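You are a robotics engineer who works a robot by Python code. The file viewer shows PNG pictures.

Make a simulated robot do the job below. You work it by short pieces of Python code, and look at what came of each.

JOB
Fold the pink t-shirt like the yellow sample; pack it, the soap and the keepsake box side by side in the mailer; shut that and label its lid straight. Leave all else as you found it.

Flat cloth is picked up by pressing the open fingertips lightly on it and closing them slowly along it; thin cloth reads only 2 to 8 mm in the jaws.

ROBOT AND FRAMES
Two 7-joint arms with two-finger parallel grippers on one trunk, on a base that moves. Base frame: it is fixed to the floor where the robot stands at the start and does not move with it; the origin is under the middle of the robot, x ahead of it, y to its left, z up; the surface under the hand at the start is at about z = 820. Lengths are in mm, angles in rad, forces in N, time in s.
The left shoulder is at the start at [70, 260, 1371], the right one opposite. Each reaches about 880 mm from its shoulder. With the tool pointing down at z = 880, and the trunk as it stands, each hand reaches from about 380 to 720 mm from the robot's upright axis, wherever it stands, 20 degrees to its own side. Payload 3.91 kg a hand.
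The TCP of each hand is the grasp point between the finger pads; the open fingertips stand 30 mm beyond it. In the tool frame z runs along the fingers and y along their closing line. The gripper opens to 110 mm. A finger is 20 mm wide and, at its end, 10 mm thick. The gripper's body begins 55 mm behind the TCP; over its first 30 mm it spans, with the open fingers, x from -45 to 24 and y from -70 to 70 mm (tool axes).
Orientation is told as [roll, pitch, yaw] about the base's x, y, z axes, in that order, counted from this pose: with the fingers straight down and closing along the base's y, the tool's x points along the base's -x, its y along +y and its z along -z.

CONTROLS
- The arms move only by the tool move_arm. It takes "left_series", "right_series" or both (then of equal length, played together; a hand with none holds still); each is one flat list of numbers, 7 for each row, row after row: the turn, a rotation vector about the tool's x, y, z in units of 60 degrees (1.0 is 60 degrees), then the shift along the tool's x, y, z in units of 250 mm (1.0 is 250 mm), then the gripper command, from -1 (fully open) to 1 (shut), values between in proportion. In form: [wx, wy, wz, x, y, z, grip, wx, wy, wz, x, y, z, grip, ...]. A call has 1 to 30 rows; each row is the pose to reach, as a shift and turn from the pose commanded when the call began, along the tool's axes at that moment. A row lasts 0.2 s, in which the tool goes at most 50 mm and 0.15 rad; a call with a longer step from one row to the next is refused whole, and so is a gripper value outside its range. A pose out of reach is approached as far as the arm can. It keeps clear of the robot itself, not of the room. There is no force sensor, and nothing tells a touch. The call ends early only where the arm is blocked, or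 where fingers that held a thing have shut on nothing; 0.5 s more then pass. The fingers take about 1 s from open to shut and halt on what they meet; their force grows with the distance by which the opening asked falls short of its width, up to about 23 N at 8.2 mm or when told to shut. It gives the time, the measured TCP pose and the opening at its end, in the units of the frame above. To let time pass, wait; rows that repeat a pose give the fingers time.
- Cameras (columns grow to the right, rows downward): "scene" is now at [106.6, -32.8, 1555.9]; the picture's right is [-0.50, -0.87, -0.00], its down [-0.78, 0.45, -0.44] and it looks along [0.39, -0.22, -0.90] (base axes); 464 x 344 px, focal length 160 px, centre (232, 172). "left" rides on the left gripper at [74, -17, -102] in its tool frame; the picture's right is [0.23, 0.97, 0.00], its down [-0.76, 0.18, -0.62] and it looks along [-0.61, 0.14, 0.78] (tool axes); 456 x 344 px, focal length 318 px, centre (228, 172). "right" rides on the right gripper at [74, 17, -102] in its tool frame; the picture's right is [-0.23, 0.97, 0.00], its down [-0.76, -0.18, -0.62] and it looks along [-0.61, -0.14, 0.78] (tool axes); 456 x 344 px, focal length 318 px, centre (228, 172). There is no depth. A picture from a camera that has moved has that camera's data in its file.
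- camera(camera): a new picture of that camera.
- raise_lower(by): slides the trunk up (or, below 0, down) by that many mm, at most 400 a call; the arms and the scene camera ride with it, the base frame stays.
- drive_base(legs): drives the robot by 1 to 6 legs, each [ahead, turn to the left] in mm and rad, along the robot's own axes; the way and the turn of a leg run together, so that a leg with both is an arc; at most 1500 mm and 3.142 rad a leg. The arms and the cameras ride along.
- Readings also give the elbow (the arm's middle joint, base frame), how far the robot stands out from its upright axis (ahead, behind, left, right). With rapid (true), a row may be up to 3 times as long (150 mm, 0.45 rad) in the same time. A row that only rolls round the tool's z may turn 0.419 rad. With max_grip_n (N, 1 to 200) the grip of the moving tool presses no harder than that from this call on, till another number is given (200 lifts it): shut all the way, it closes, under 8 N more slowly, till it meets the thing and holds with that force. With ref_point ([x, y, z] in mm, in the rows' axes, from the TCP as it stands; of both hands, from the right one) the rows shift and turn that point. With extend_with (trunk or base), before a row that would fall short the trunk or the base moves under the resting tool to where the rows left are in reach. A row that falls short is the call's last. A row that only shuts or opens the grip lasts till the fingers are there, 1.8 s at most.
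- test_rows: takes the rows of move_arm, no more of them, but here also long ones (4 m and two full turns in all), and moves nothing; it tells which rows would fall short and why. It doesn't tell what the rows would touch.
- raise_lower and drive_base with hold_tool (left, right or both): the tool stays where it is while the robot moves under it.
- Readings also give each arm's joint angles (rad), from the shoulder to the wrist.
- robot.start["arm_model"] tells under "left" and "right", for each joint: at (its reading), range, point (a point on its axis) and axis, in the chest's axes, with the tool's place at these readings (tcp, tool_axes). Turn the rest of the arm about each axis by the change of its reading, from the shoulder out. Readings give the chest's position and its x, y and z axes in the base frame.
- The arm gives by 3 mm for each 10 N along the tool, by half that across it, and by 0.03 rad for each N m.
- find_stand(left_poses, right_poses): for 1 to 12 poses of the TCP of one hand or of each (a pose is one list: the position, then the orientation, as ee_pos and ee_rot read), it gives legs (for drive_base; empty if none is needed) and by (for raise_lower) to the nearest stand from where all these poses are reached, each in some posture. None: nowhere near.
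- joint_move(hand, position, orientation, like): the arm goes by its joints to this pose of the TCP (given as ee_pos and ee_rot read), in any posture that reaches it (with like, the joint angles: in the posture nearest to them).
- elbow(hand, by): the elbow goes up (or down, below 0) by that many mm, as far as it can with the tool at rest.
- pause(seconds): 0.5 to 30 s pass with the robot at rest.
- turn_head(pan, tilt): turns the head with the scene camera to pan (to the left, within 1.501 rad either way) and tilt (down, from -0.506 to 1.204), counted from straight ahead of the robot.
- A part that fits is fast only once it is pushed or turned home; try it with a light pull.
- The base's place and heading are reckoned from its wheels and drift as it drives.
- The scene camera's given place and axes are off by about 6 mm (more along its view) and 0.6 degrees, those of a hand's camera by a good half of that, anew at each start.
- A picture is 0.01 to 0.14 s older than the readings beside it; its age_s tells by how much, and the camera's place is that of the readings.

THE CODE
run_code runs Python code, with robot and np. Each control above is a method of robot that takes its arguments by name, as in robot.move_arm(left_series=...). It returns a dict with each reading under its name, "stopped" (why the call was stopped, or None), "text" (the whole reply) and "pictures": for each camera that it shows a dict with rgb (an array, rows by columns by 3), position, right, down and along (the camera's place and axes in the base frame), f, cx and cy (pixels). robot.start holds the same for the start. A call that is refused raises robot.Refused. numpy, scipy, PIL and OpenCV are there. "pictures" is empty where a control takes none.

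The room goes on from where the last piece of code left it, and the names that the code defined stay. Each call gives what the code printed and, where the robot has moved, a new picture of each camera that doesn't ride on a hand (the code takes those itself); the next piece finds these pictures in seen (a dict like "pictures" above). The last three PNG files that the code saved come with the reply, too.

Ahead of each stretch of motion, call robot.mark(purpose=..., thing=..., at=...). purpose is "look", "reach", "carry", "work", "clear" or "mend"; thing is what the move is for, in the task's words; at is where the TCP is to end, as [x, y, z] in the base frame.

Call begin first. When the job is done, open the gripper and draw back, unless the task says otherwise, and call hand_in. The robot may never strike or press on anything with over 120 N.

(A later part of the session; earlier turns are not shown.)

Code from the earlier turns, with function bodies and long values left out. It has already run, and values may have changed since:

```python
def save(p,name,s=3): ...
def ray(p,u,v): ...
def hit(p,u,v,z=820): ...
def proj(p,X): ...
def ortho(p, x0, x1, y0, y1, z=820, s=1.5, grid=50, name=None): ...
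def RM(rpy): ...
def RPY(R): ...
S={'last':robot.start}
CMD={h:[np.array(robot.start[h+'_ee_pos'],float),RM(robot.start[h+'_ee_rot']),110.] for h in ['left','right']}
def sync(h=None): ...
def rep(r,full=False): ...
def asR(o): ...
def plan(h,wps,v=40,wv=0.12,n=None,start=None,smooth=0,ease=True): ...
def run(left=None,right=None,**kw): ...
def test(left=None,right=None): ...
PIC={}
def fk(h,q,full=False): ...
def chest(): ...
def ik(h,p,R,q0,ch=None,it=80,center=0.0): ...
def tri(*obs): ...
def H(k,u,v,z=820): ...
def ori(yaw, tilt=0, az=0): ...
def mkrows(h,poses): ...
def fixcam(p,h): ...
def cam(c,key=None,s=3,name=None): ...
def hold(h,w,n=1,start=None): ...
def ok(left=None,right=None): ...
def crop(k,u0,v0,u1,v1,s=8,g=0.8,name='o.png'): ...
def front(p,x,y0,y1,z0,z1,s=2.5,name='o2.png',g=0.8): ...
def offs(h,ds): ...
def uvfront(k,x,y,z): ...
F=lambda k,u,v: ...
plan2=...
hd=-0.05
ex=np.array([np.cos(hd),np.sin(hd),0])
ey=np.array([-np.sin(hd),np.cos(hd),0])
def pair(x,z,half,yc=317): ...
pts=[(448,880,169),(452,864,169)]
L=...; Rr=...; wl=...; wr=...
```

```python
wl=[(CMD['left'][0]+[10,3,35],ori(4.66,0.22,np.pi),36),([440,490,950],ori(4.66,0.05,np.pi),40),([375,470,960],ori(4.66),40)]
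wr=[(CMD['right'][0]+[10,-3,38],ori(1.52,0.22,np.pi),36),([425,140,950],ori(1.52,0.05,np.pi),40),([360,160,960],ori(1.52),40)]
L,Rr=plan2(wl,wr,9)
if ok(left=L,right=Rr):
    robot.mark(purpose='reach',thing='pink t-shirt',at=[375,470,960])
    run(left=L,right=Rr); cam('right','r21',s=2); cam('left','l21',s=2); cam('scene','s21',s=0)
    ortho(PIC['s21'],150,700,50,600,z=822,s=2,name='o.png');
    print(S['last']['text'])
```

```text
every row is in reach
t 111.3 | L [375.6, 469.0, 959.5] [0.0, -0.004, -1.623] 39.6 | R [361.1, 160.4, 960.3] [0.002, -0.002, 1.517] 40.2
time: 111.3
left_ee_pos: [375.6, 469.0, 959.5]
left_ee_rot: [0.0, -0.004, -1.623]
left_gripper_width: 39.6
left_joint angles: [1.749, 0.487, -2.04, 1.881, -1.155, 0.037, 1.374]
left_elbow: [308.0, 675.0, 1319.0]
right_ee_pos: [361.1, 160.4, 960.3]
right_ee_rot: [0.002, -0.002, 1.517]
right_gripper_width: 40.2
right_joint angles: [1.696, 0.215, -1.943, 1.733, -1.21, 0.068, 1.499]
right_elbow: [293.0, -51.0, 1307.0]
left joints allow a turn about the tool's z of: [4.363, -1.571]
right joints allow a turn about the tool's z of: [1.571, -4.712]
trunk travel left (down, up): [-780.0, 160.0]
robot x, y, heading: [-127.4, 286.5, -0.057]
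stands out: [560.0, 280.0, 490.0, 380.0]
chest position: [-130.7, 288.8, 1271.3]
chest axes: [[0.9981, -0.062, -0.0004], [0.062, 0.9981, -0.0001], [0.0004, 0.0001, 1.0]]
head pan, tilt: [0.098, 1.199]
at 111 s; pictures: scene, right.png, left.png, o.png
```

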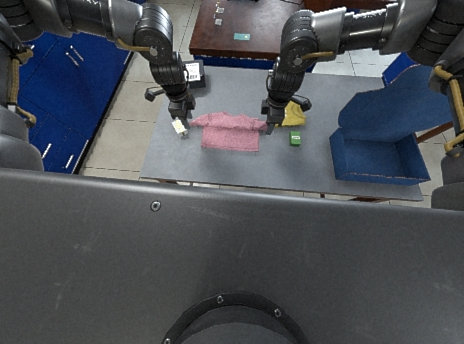

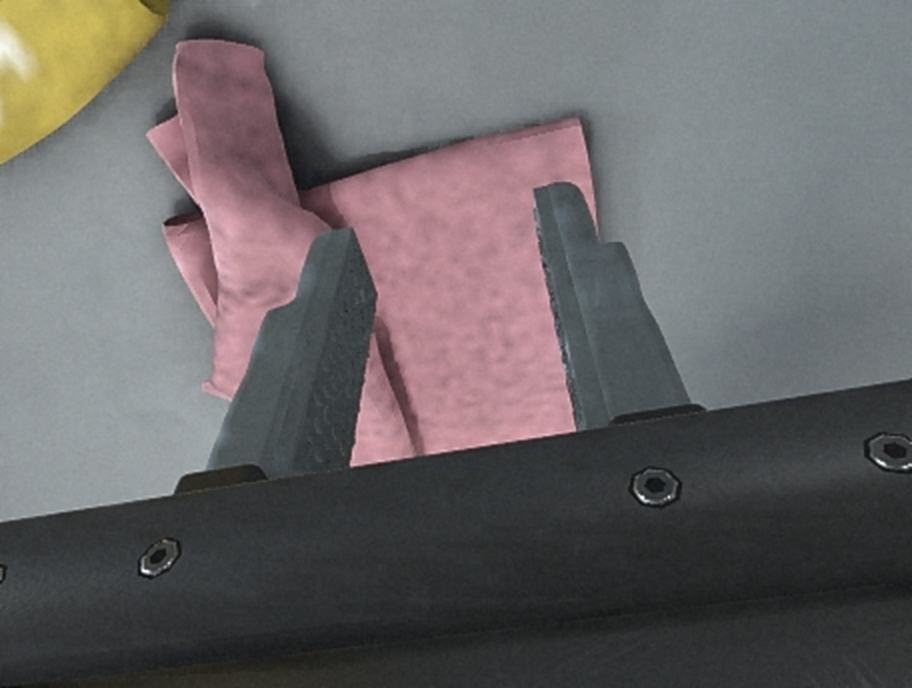

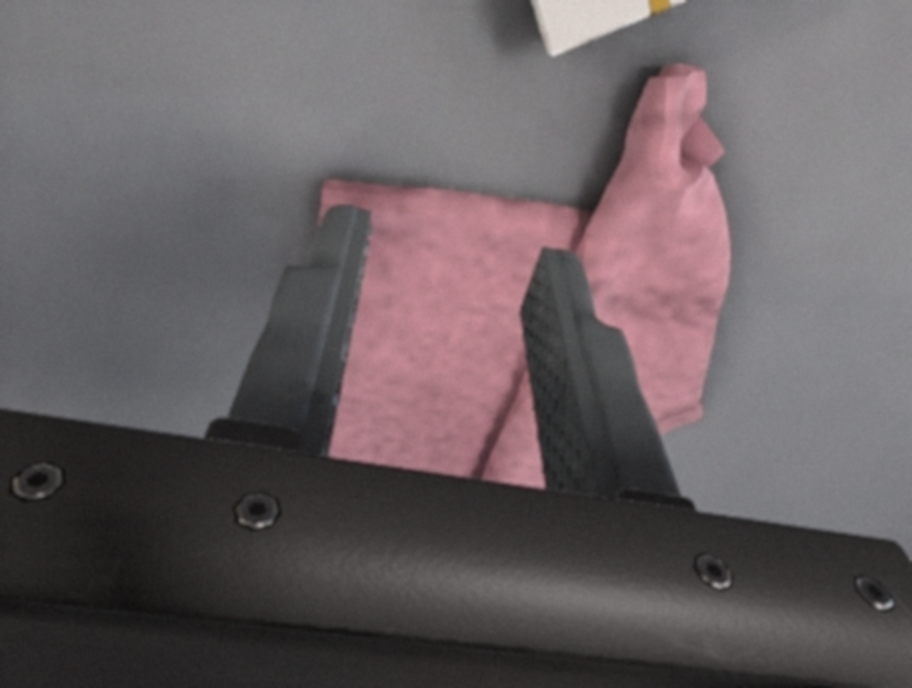

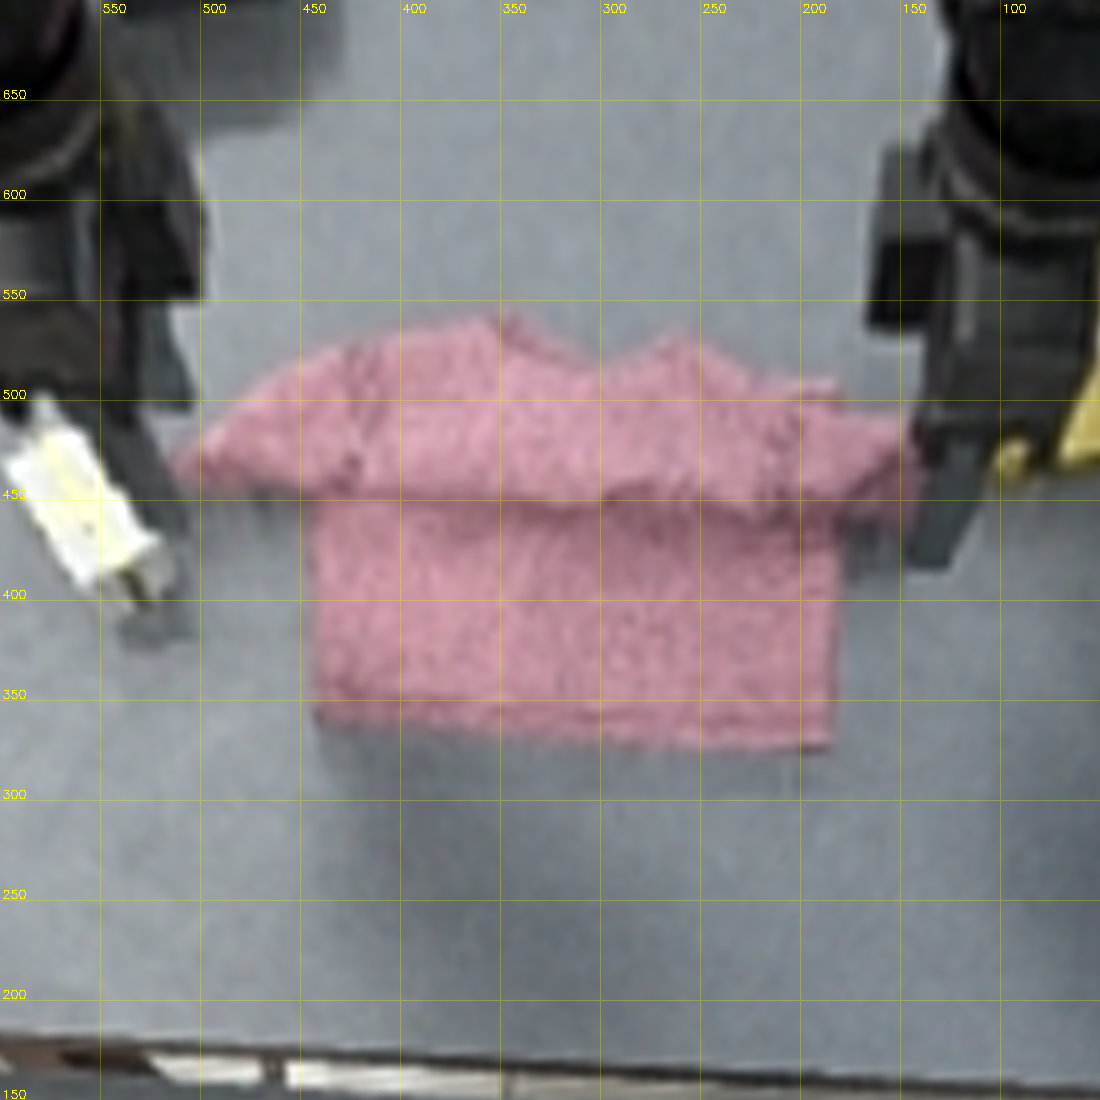

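```python
cL=H('l21',322*1.5,180*1.5,824); cR=H('r21',582*1.5,118*1.5,824); print(cL,cR,np.linalg.norm(cL-cR))
ZL,ZR=851.0,850.0
gL=cL+ex*17-ey*13; gR=cR+ex*17+ey*13; gL[2]=ZL; gR[2]=ZR
wl=[(gL+[0,3,45],ori(4.66),38),(gL+[0,0,12],ori(4.66),38),(gL,ori(4.66),38)]
wr=[(gR+[0,-3,45],ori(1.52),38),(gR+[0,0,12],ori(1.52),38),(gR,ori(1.52),38)]
L,Rr=plan2(wl,wr,7)
if ok(left=L,right=Rr):
    robot.mark(purpose='reach',thing='pink t-shirt',at=list(gL))
    run(left=L,right=Rr); cam('right','r22',s=2); cam('left','l22',s=2)
```

```text
[328.8 434.9 824. ] [316.8 180.6 824. ] 254.58297272205772
every row is in reach
t 113.2 | L [345.0, 420.3, 852.5] [0.003, -0.005, -1.623] 39.4 | R [335.2, 193.2, 852.2] [-0.002, -0.002, 1.518] 37.3
at 113 s; pictures: scene, right.png, left.png
```

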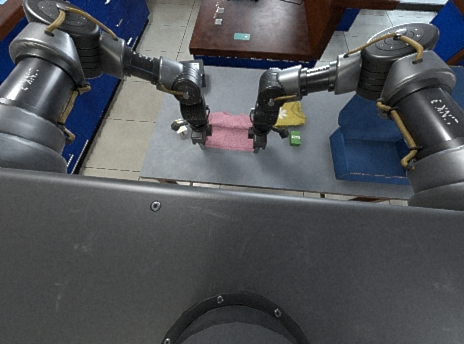

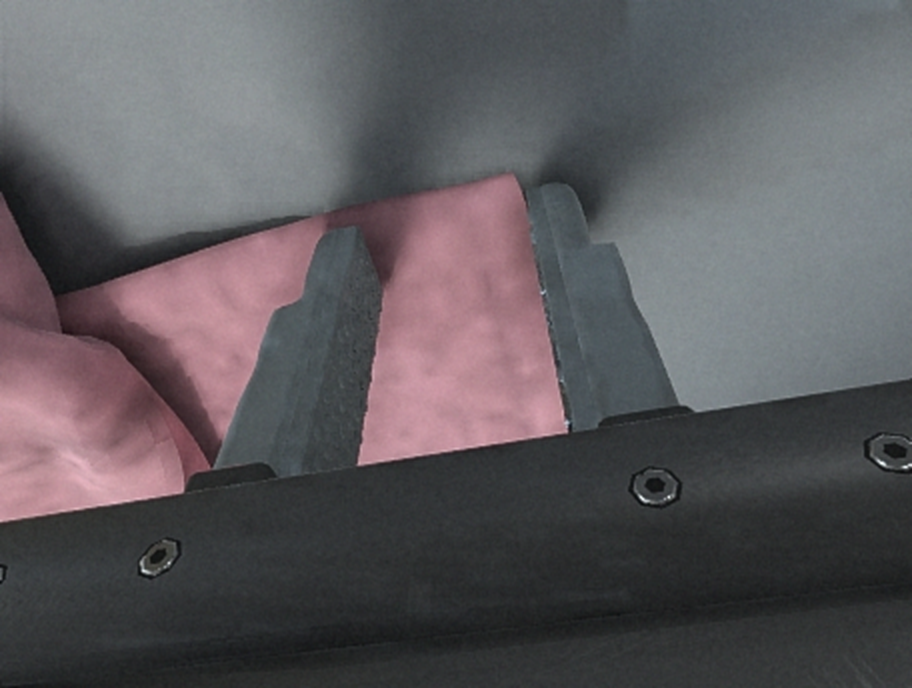

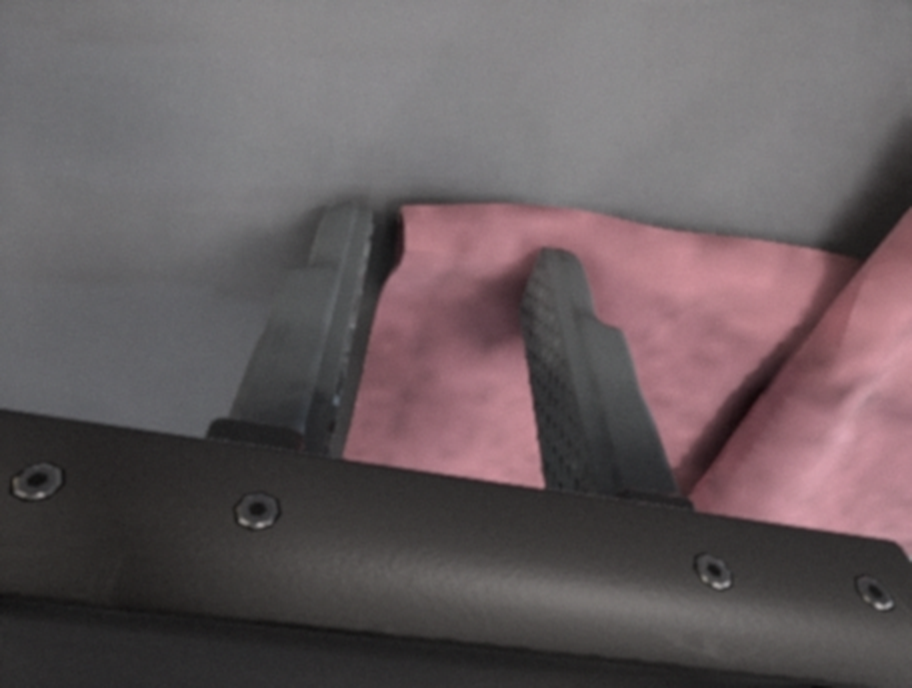

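```python
robot.mark(purpose='work',thing='pink t-shirt',at=list(gL))
L=plan('left',[(gL+[0,0,0.3],None,0)],n=5,ease=False); Rr=plan('right',[(gR+[0,0,0.5],None,0)],n=5,ease=False)
run(left=L,right=Rr); cam('right','r23',s=2); cam('left','l23',s=2);
```

```text
t 120.2 | L [344.7, 420.1, 852.8] [0.005, -0.002, -1.623] 3.4 | R [335.3, 193.6, 852.3] [0.002, -0.005, 1.522] 8.3
at 120 s; pictures: scene, right.png, left.png
```

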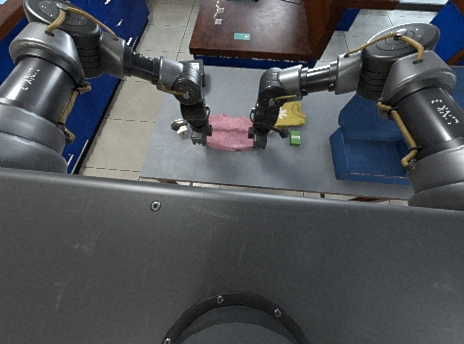

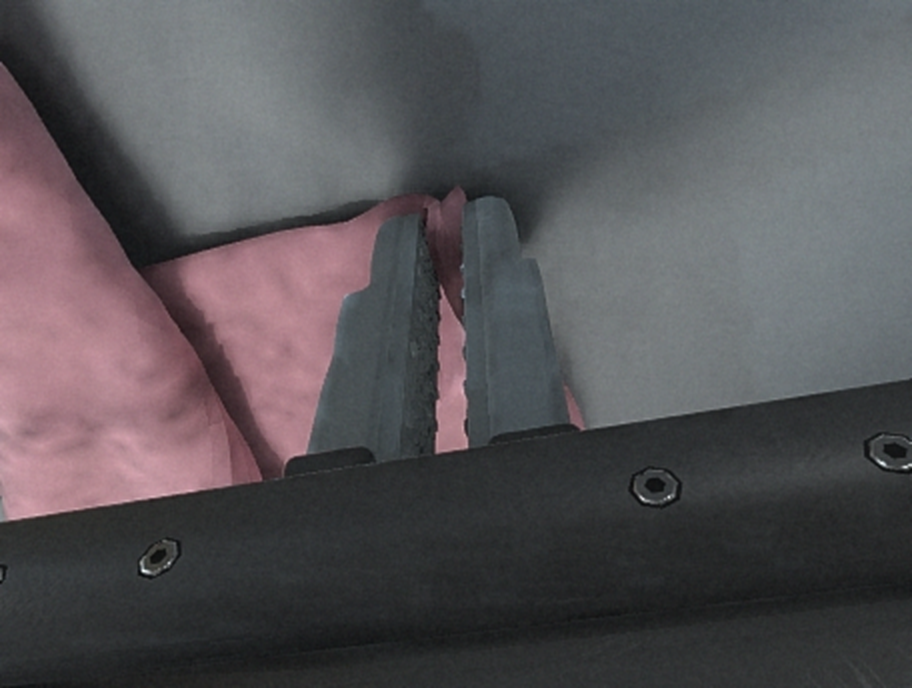

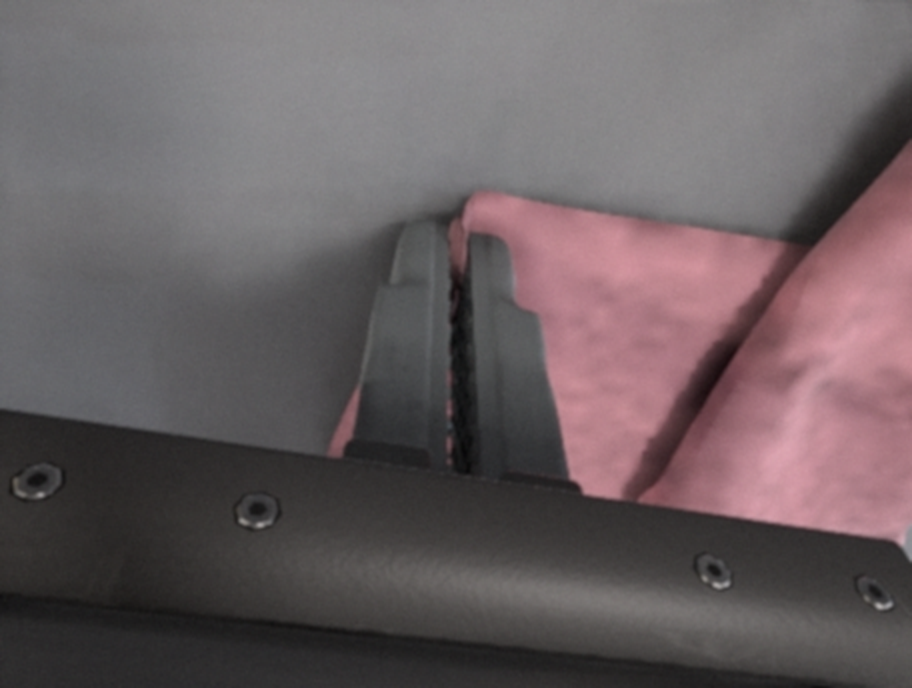

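```python
pts=[(350,900,114,305),(410,1010,114,310),(490,1120,115,314),(555,1195,115,316)]
tl=[0,0.08,0.18,0.28]
wl=[(pair(*p)[0],ori(4.66,t,hd),0) for p,t in zip(pts,tl)]; wr=[(pair(*p)[1],ori(1.52,t,hd),0) for p,t in zip(pts,tl)]
L,Rr=plan2(wl,wr,17)
if ok(left=L,right=Rr):
    robot.mark(purpose='work',thing='pink t-shirt',at=list(L[-1][0]))
    run(left=L,right=Rr); cam('right','r24',s=2); cam('left','l24',s=2); cam('scene','s24',s=0); front(PIC['s24'],560,80,550,780,1250,s=2)
```

```text
every row is in reach
t 124.1 | L [561.0, 424.6, 1194.8] [0.281, 0.002, -1.623] 3.3 | R [550.2, 194.8, 1195.1] [-0.278, -0.003, 1.524] 3.7
at 125 s; pictures: scene, right.png, left.png, o2.png
```

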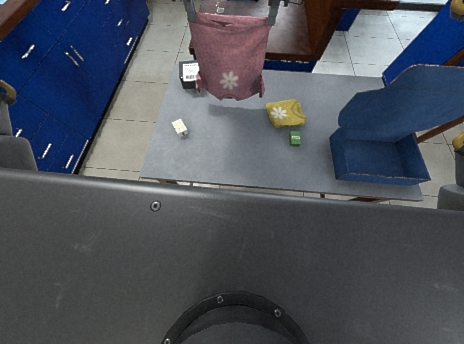

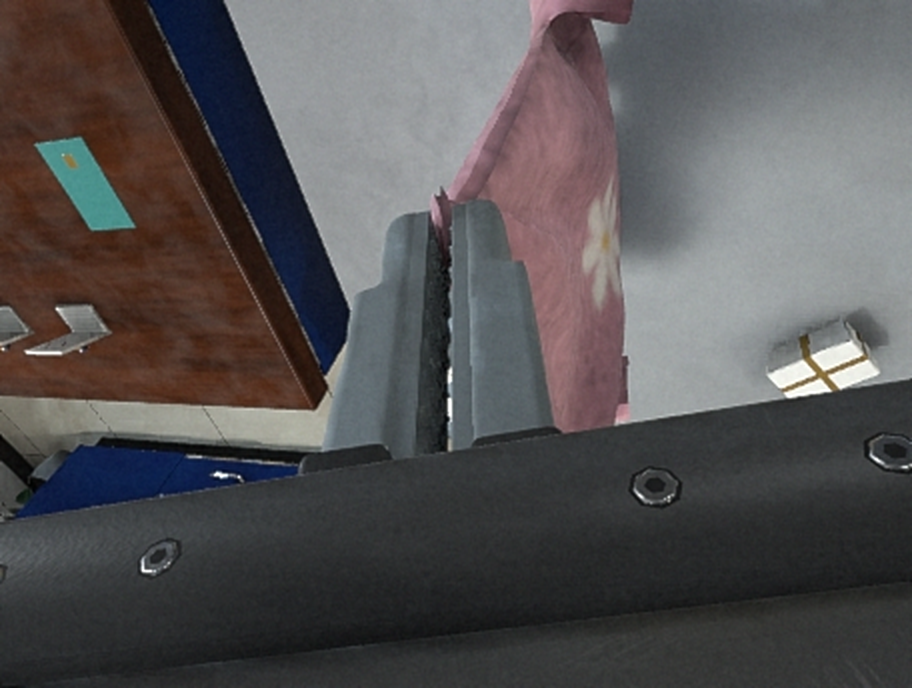

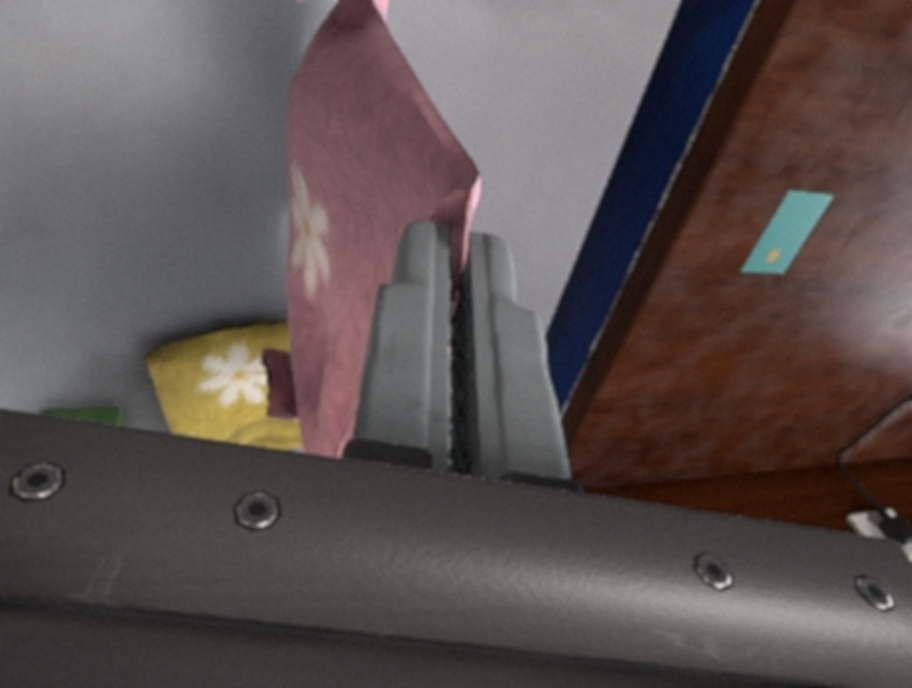

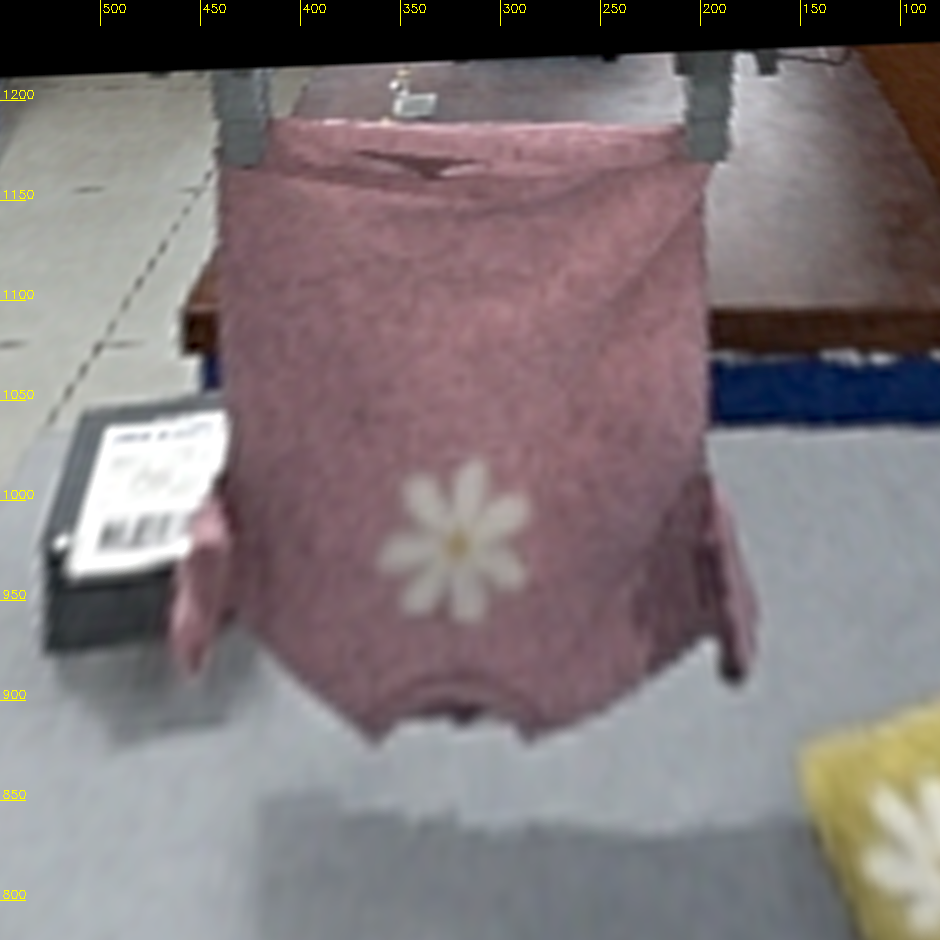

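```python
for nm,(u,v),(y,z) in [('B top corner',(263,350),(183,908)),('B low corner',(270,415),(190,990)),('flower',(310,240),(322,976))]:
    print(nm,tri(('l24',u*1.5,v*1.5),('s24',*uvfront('s24',560,y,z))))
print('flower',tri(('l24',310*1.5,240*1.5),('r24',602*1.5,243*1.5)))
print('B top',tri(('l24',263*1.5,350*1.5),('r24',630*1.5,20*1.5)))
crop('s24',540,20,840,330,s=10,g=0.7,name='o.png')
```

```text
B top corner (array([536.9, 186.7, 921.1]), [1.5, 1.5])
B low corner (array([538.5, 194.6, 997.3]), [4.1, 4.1])
flower (array([558. , 320.1, 980.2]), [2.2, 2.2])
flower (array([559.4, 314.5, 974.6]), [0.4, 0.4])
B top (array([534.9, 210.1, 946.1]), [0.2, 0.2])
at 125 s; pictures: o.png
```

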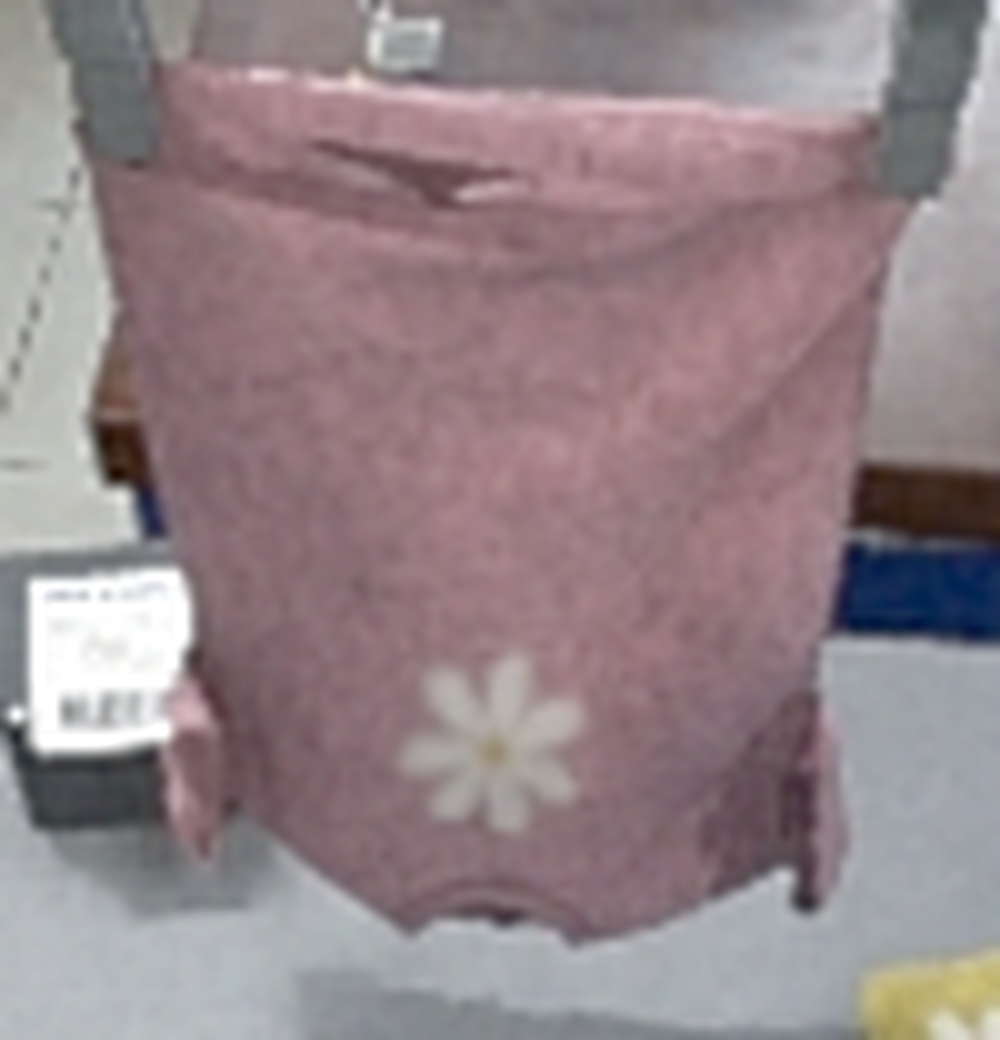

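```python
pts=[(545,1150,115,316),(500,1100,115,316),(445,1050,115,316),(390,1005,115,316)]
tl=[0.24,0.16,0.08,0.0]
wl=[(pair(*p)[0],ori(4.66,t,hd),0) for p,t in zip(pts,tl)]; wr=[(pair(*p)[1],ori(1.52,t,hd),0) for p,t in zip(pts,tl)]
L,Rr=plan2(wl,wr,13)
if ok(left=L,right=Rr):
    robot.mark(purpose='work',thing='pink t-shirt',at=list(L[-1][0]))
    run(left=L,right=Rr); cam('right','r25',s=2); cam('left','l25',s=2); cam('scene','s25',s=0); crop('s25',480,120,900,500,s=8)
```

```text
every row is in reach
t 130.2 | L [395.8, 432.2, 1004.7] [0.0, 0.002, -1.62] 3.3 | R [384.8, 203.4, 1004.5] [0.003, 0.002, 1.52] 3.7
at 131 s; pictures: scene, right.png, left.png, o.png
```

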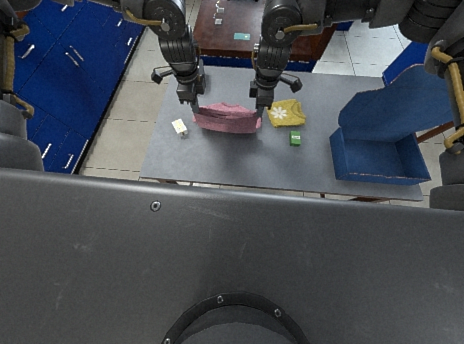

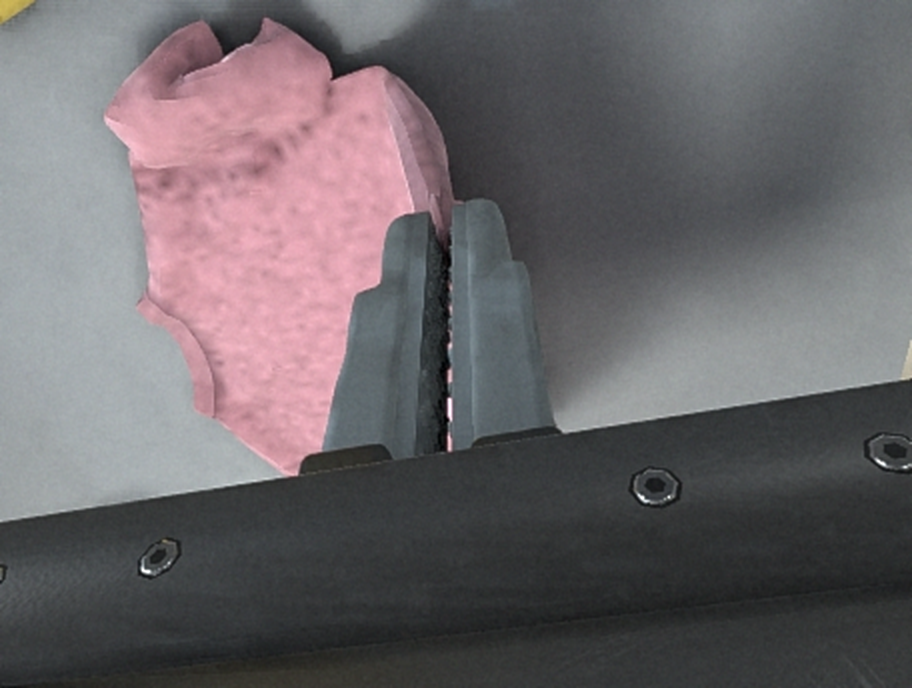

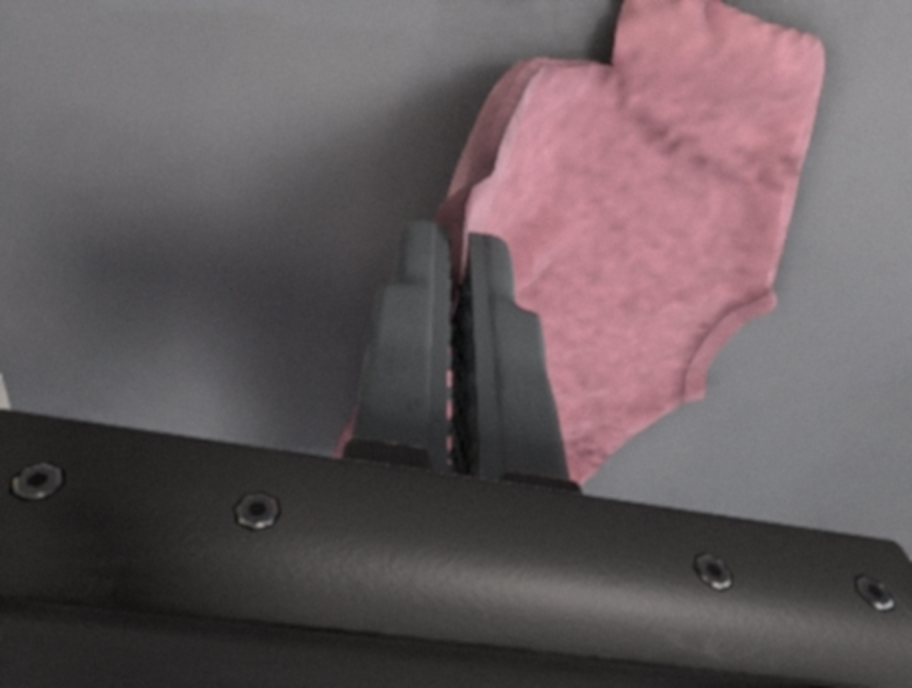

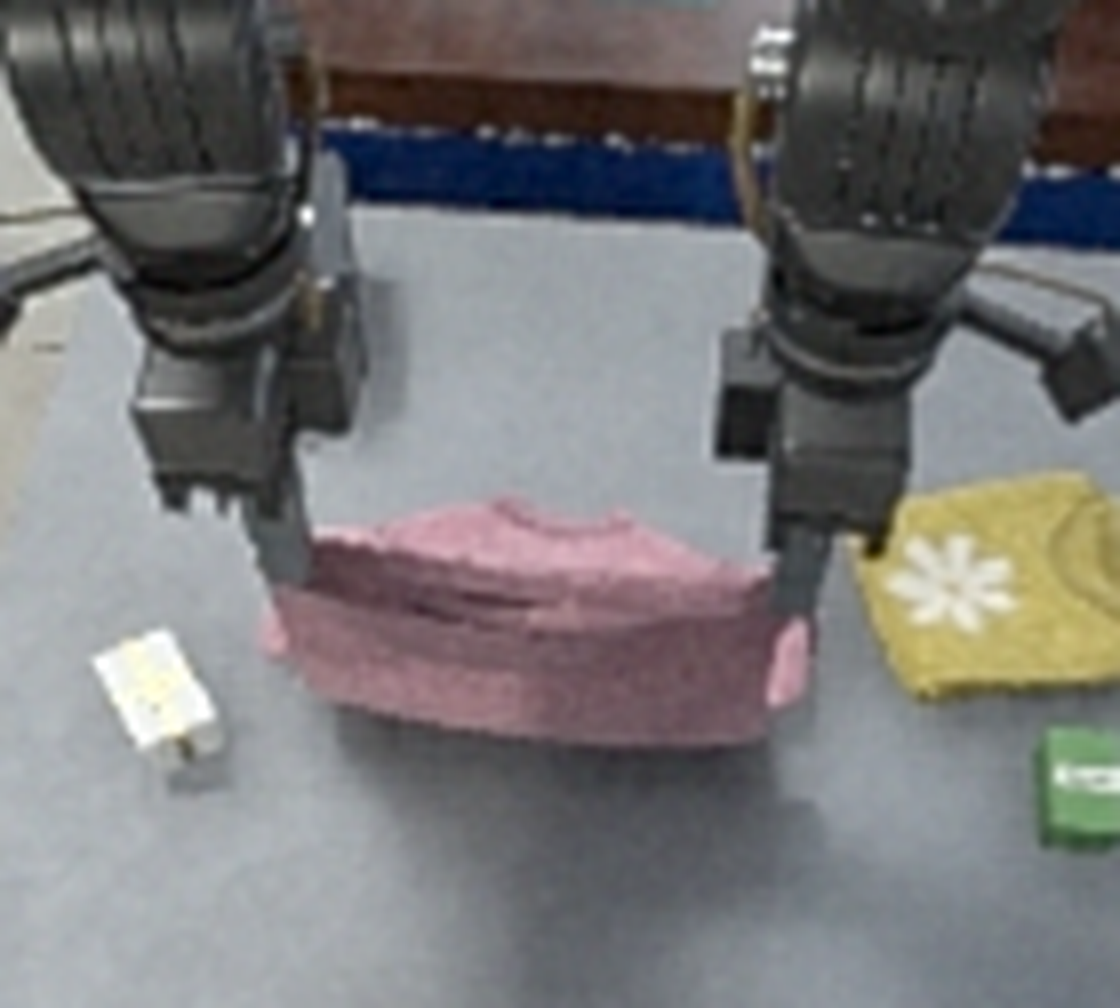

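```python
print('A corner',H('l25',824*1.5,42*1.5,824),H('l25',625*1.5,0,824),'neck',tri(('l25',775*1.5,295*1.5),('r25',200*1.5,413*1.5)),tri(('l25',703*1.5,398*1.5),('r25',138*1.5,303*1.5)))
pts=[(335,955,115,316),(285,910,115,316),(250,878,115,316),(232,860,115,316)]
wl=[(pair(*p)[0],ori(4.66),0) for p in pts]; wr=[(pair(*p)[1],ori(1.52),0) for p in pts]
L,Rr=plan2(wl,wr,11)
if ok(left=L,right=Rr):
    robot.mark(purpose='work',thing='pink t-shirt',at=list(L[-1][0]))
    run(left=L,right=Rr); cam('right','r26',s=2); cam('left','l26',s=2); cam('scene','s26',s=0); ortho(PIC['s26'],150,650,50,600,z=822,s=2,name='o.png');
```

```text
A corner [543.9 474.9 824. ] [457.8 474.8 824. ] neck (array([587.4, 354.1, 823.9]), [1.9, 1.9]) (array([581.3, 274.2, 820.7]), [0.3, 0.3])
every row is in reach
t 136.8 | L [237.4, 440.0, 860.4] [0.002, 0.002, -1.62] 3.3 | R [226.7, 211.4, 860.2] [0.002, 0.002, 1.52] 3.7
at 137 s; pictures: scene, right.png, left.png, o.png
```

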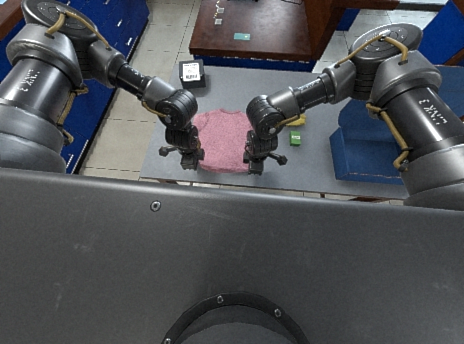

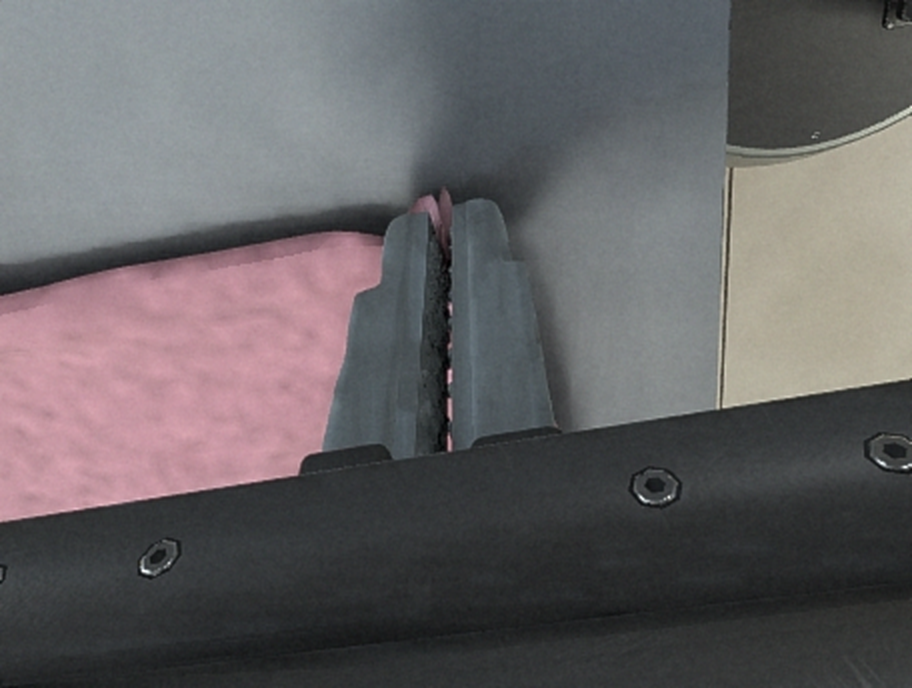

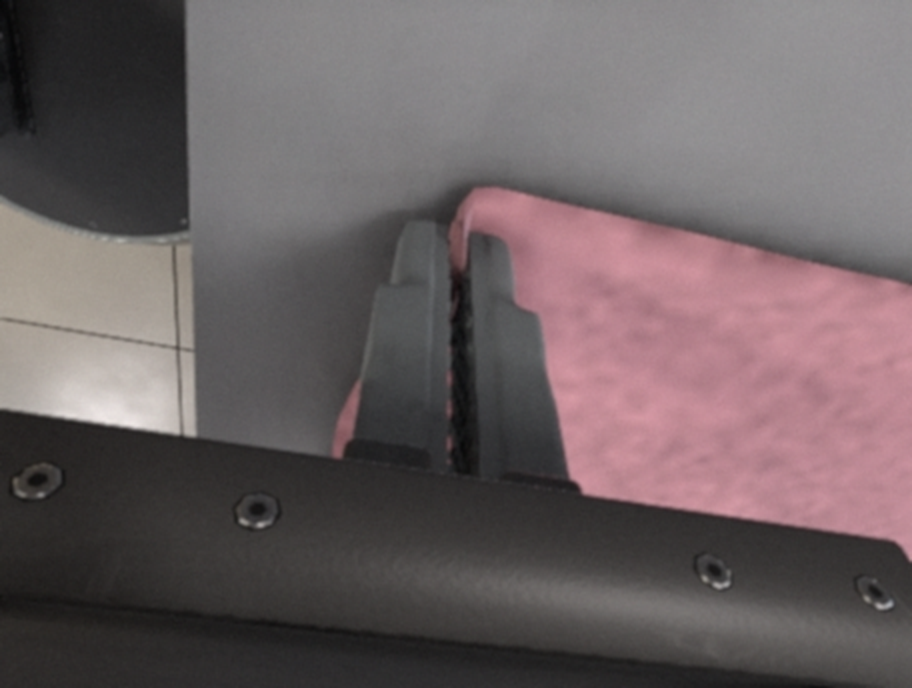

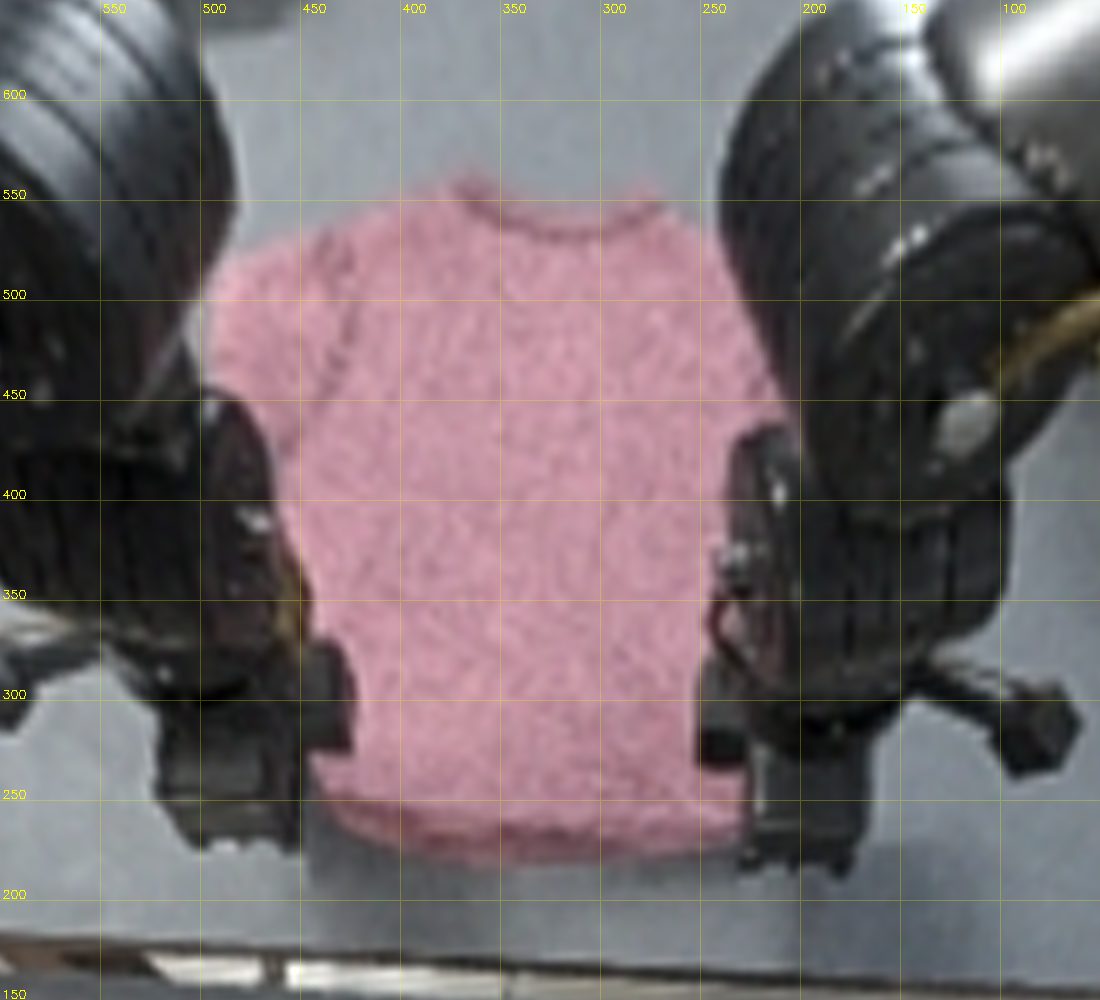

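```python
robot.mark(purpose='clear',thing='pink t-shirt',at=[380,520,1030])
L=plan('left',[(CMD['left'][0]-ex*3+[0,0,-3],None,12),(CMD['left'][0]-ex*12+[0,0,-3],None,34)],n=3,ease=False)
Rr=plan('right',[(CMD['right'][0]-ex*3+[0,0,-3],None,12),(CMD['right'][0]-ex*12+[0,0,-3],None,34)],n=3,ease=False)
run(left=L,right=Rr)
wl=[(CMD['left'][0]+[-4,0,40],ori(4.66),34),([290,500,990],ori(4.66),60),([385,520,1060],ori(4.66),110)]
wr=[(CMD['right'][0]+[-4,0,40],ori(1.52),34),([280,150,990],ori(1.52),60),([370,120,1060],ori(1.52),110)]
L,Rr=plan2(wl,wr,11)
if ok(left=L,right=Rr):
    run(left=L,right=Rr); cam('right','r27',s=0); cam('left','l27',s=0); cam('scene','s27',s=0)
    ortho(PIC['s27'],150,650,50,600,z=822,s=2,name='o.png'); ortho(PIC['l27'],150,600,100,550,z=824,s=2.2,grid=25,name='o2.png'); ortho(PIC['r27'],150,600,100,550,z=824,s=2.2,grid=25,name='o3.png');
```

```text
t 137.9 | L [226.2, 440.4, 856.6] [0.002, 0.002, -1.62] 34.1 | R [215.3, 212.0, 856.8] [0.002, 0.002, 1.52] 33.7
every row is in reach
t 140.7 | L [385.1, 519.4, 1059.8] [-0.005, 0.002, -1.62] 110.0 | R [370.7, 120.2, 1060.1] [0.004, -0.004, 1.522] 109.8
at 141 s; pictures: scene, o.png, o2.png, o3.png
```

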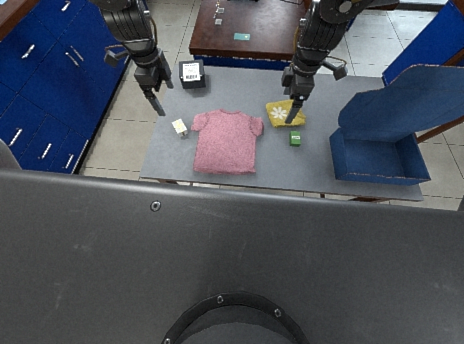

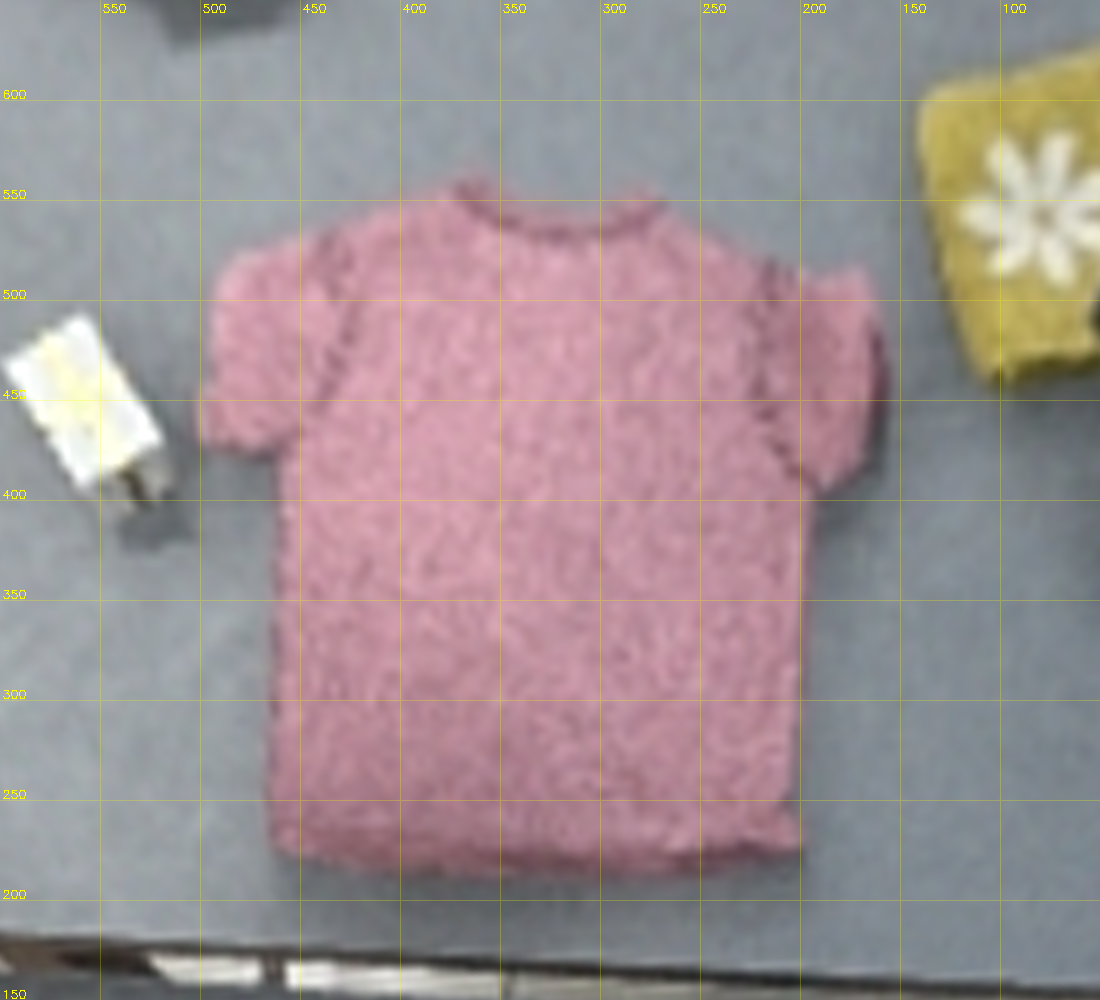

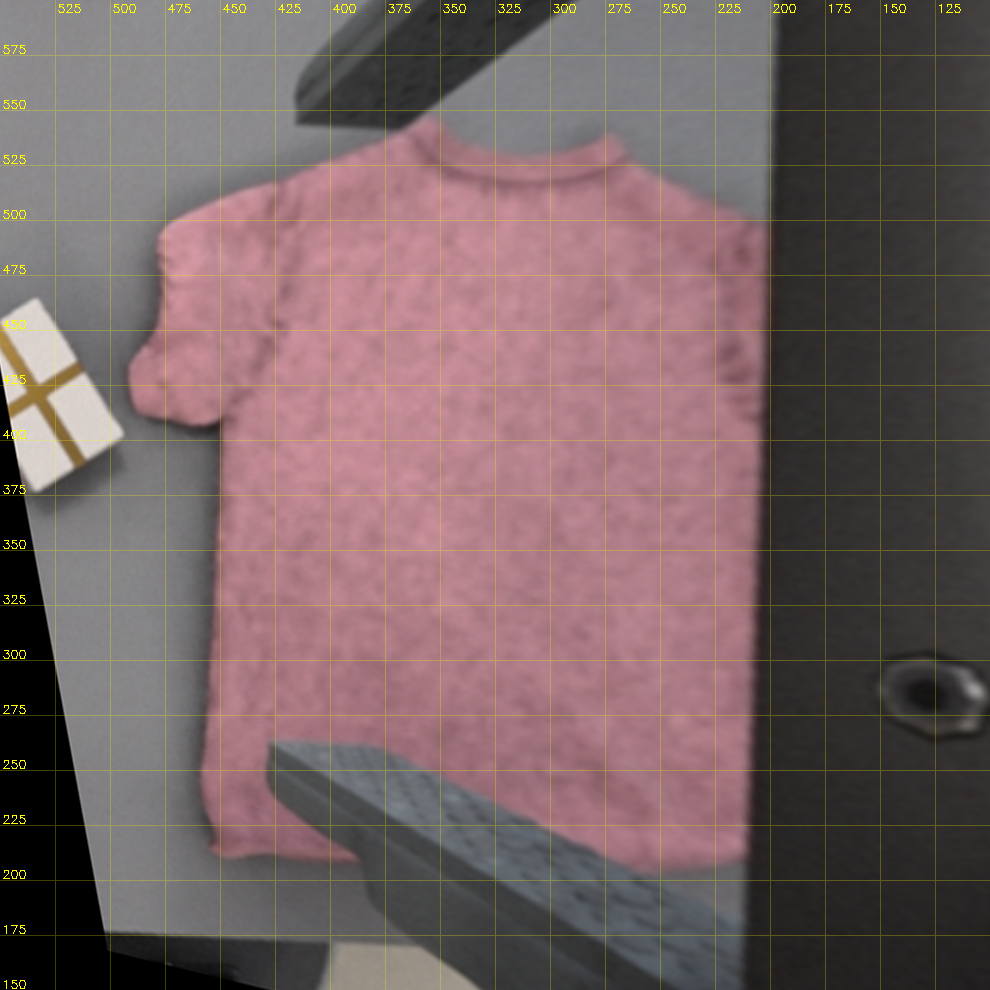

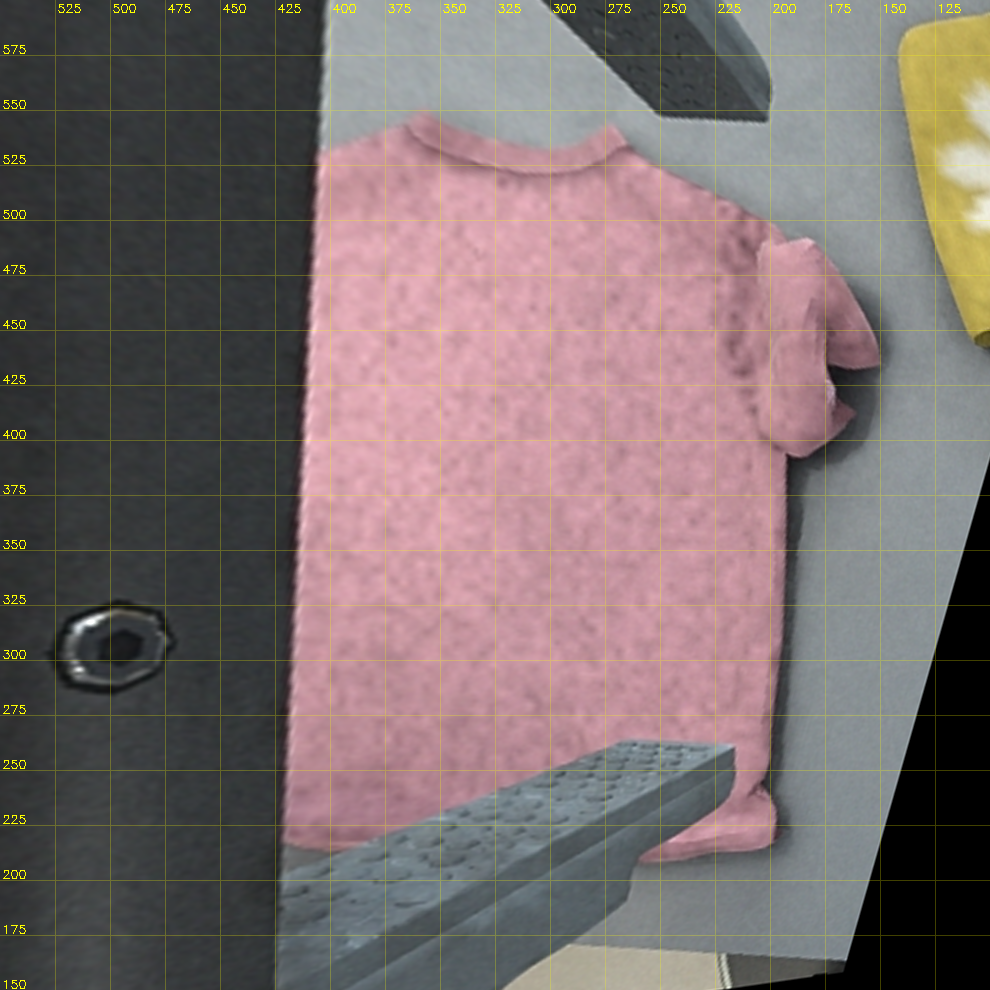

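```python
save(PIC['l27'],'left.png'); save(PIC['r27'],'right.png')
ortho(PIC['s27'],400,700,-100,200,z=832,s=3.2,grid=25,name='o.png');
```

```text
at 141 s; pictures: left.png, right.png, o.png
```

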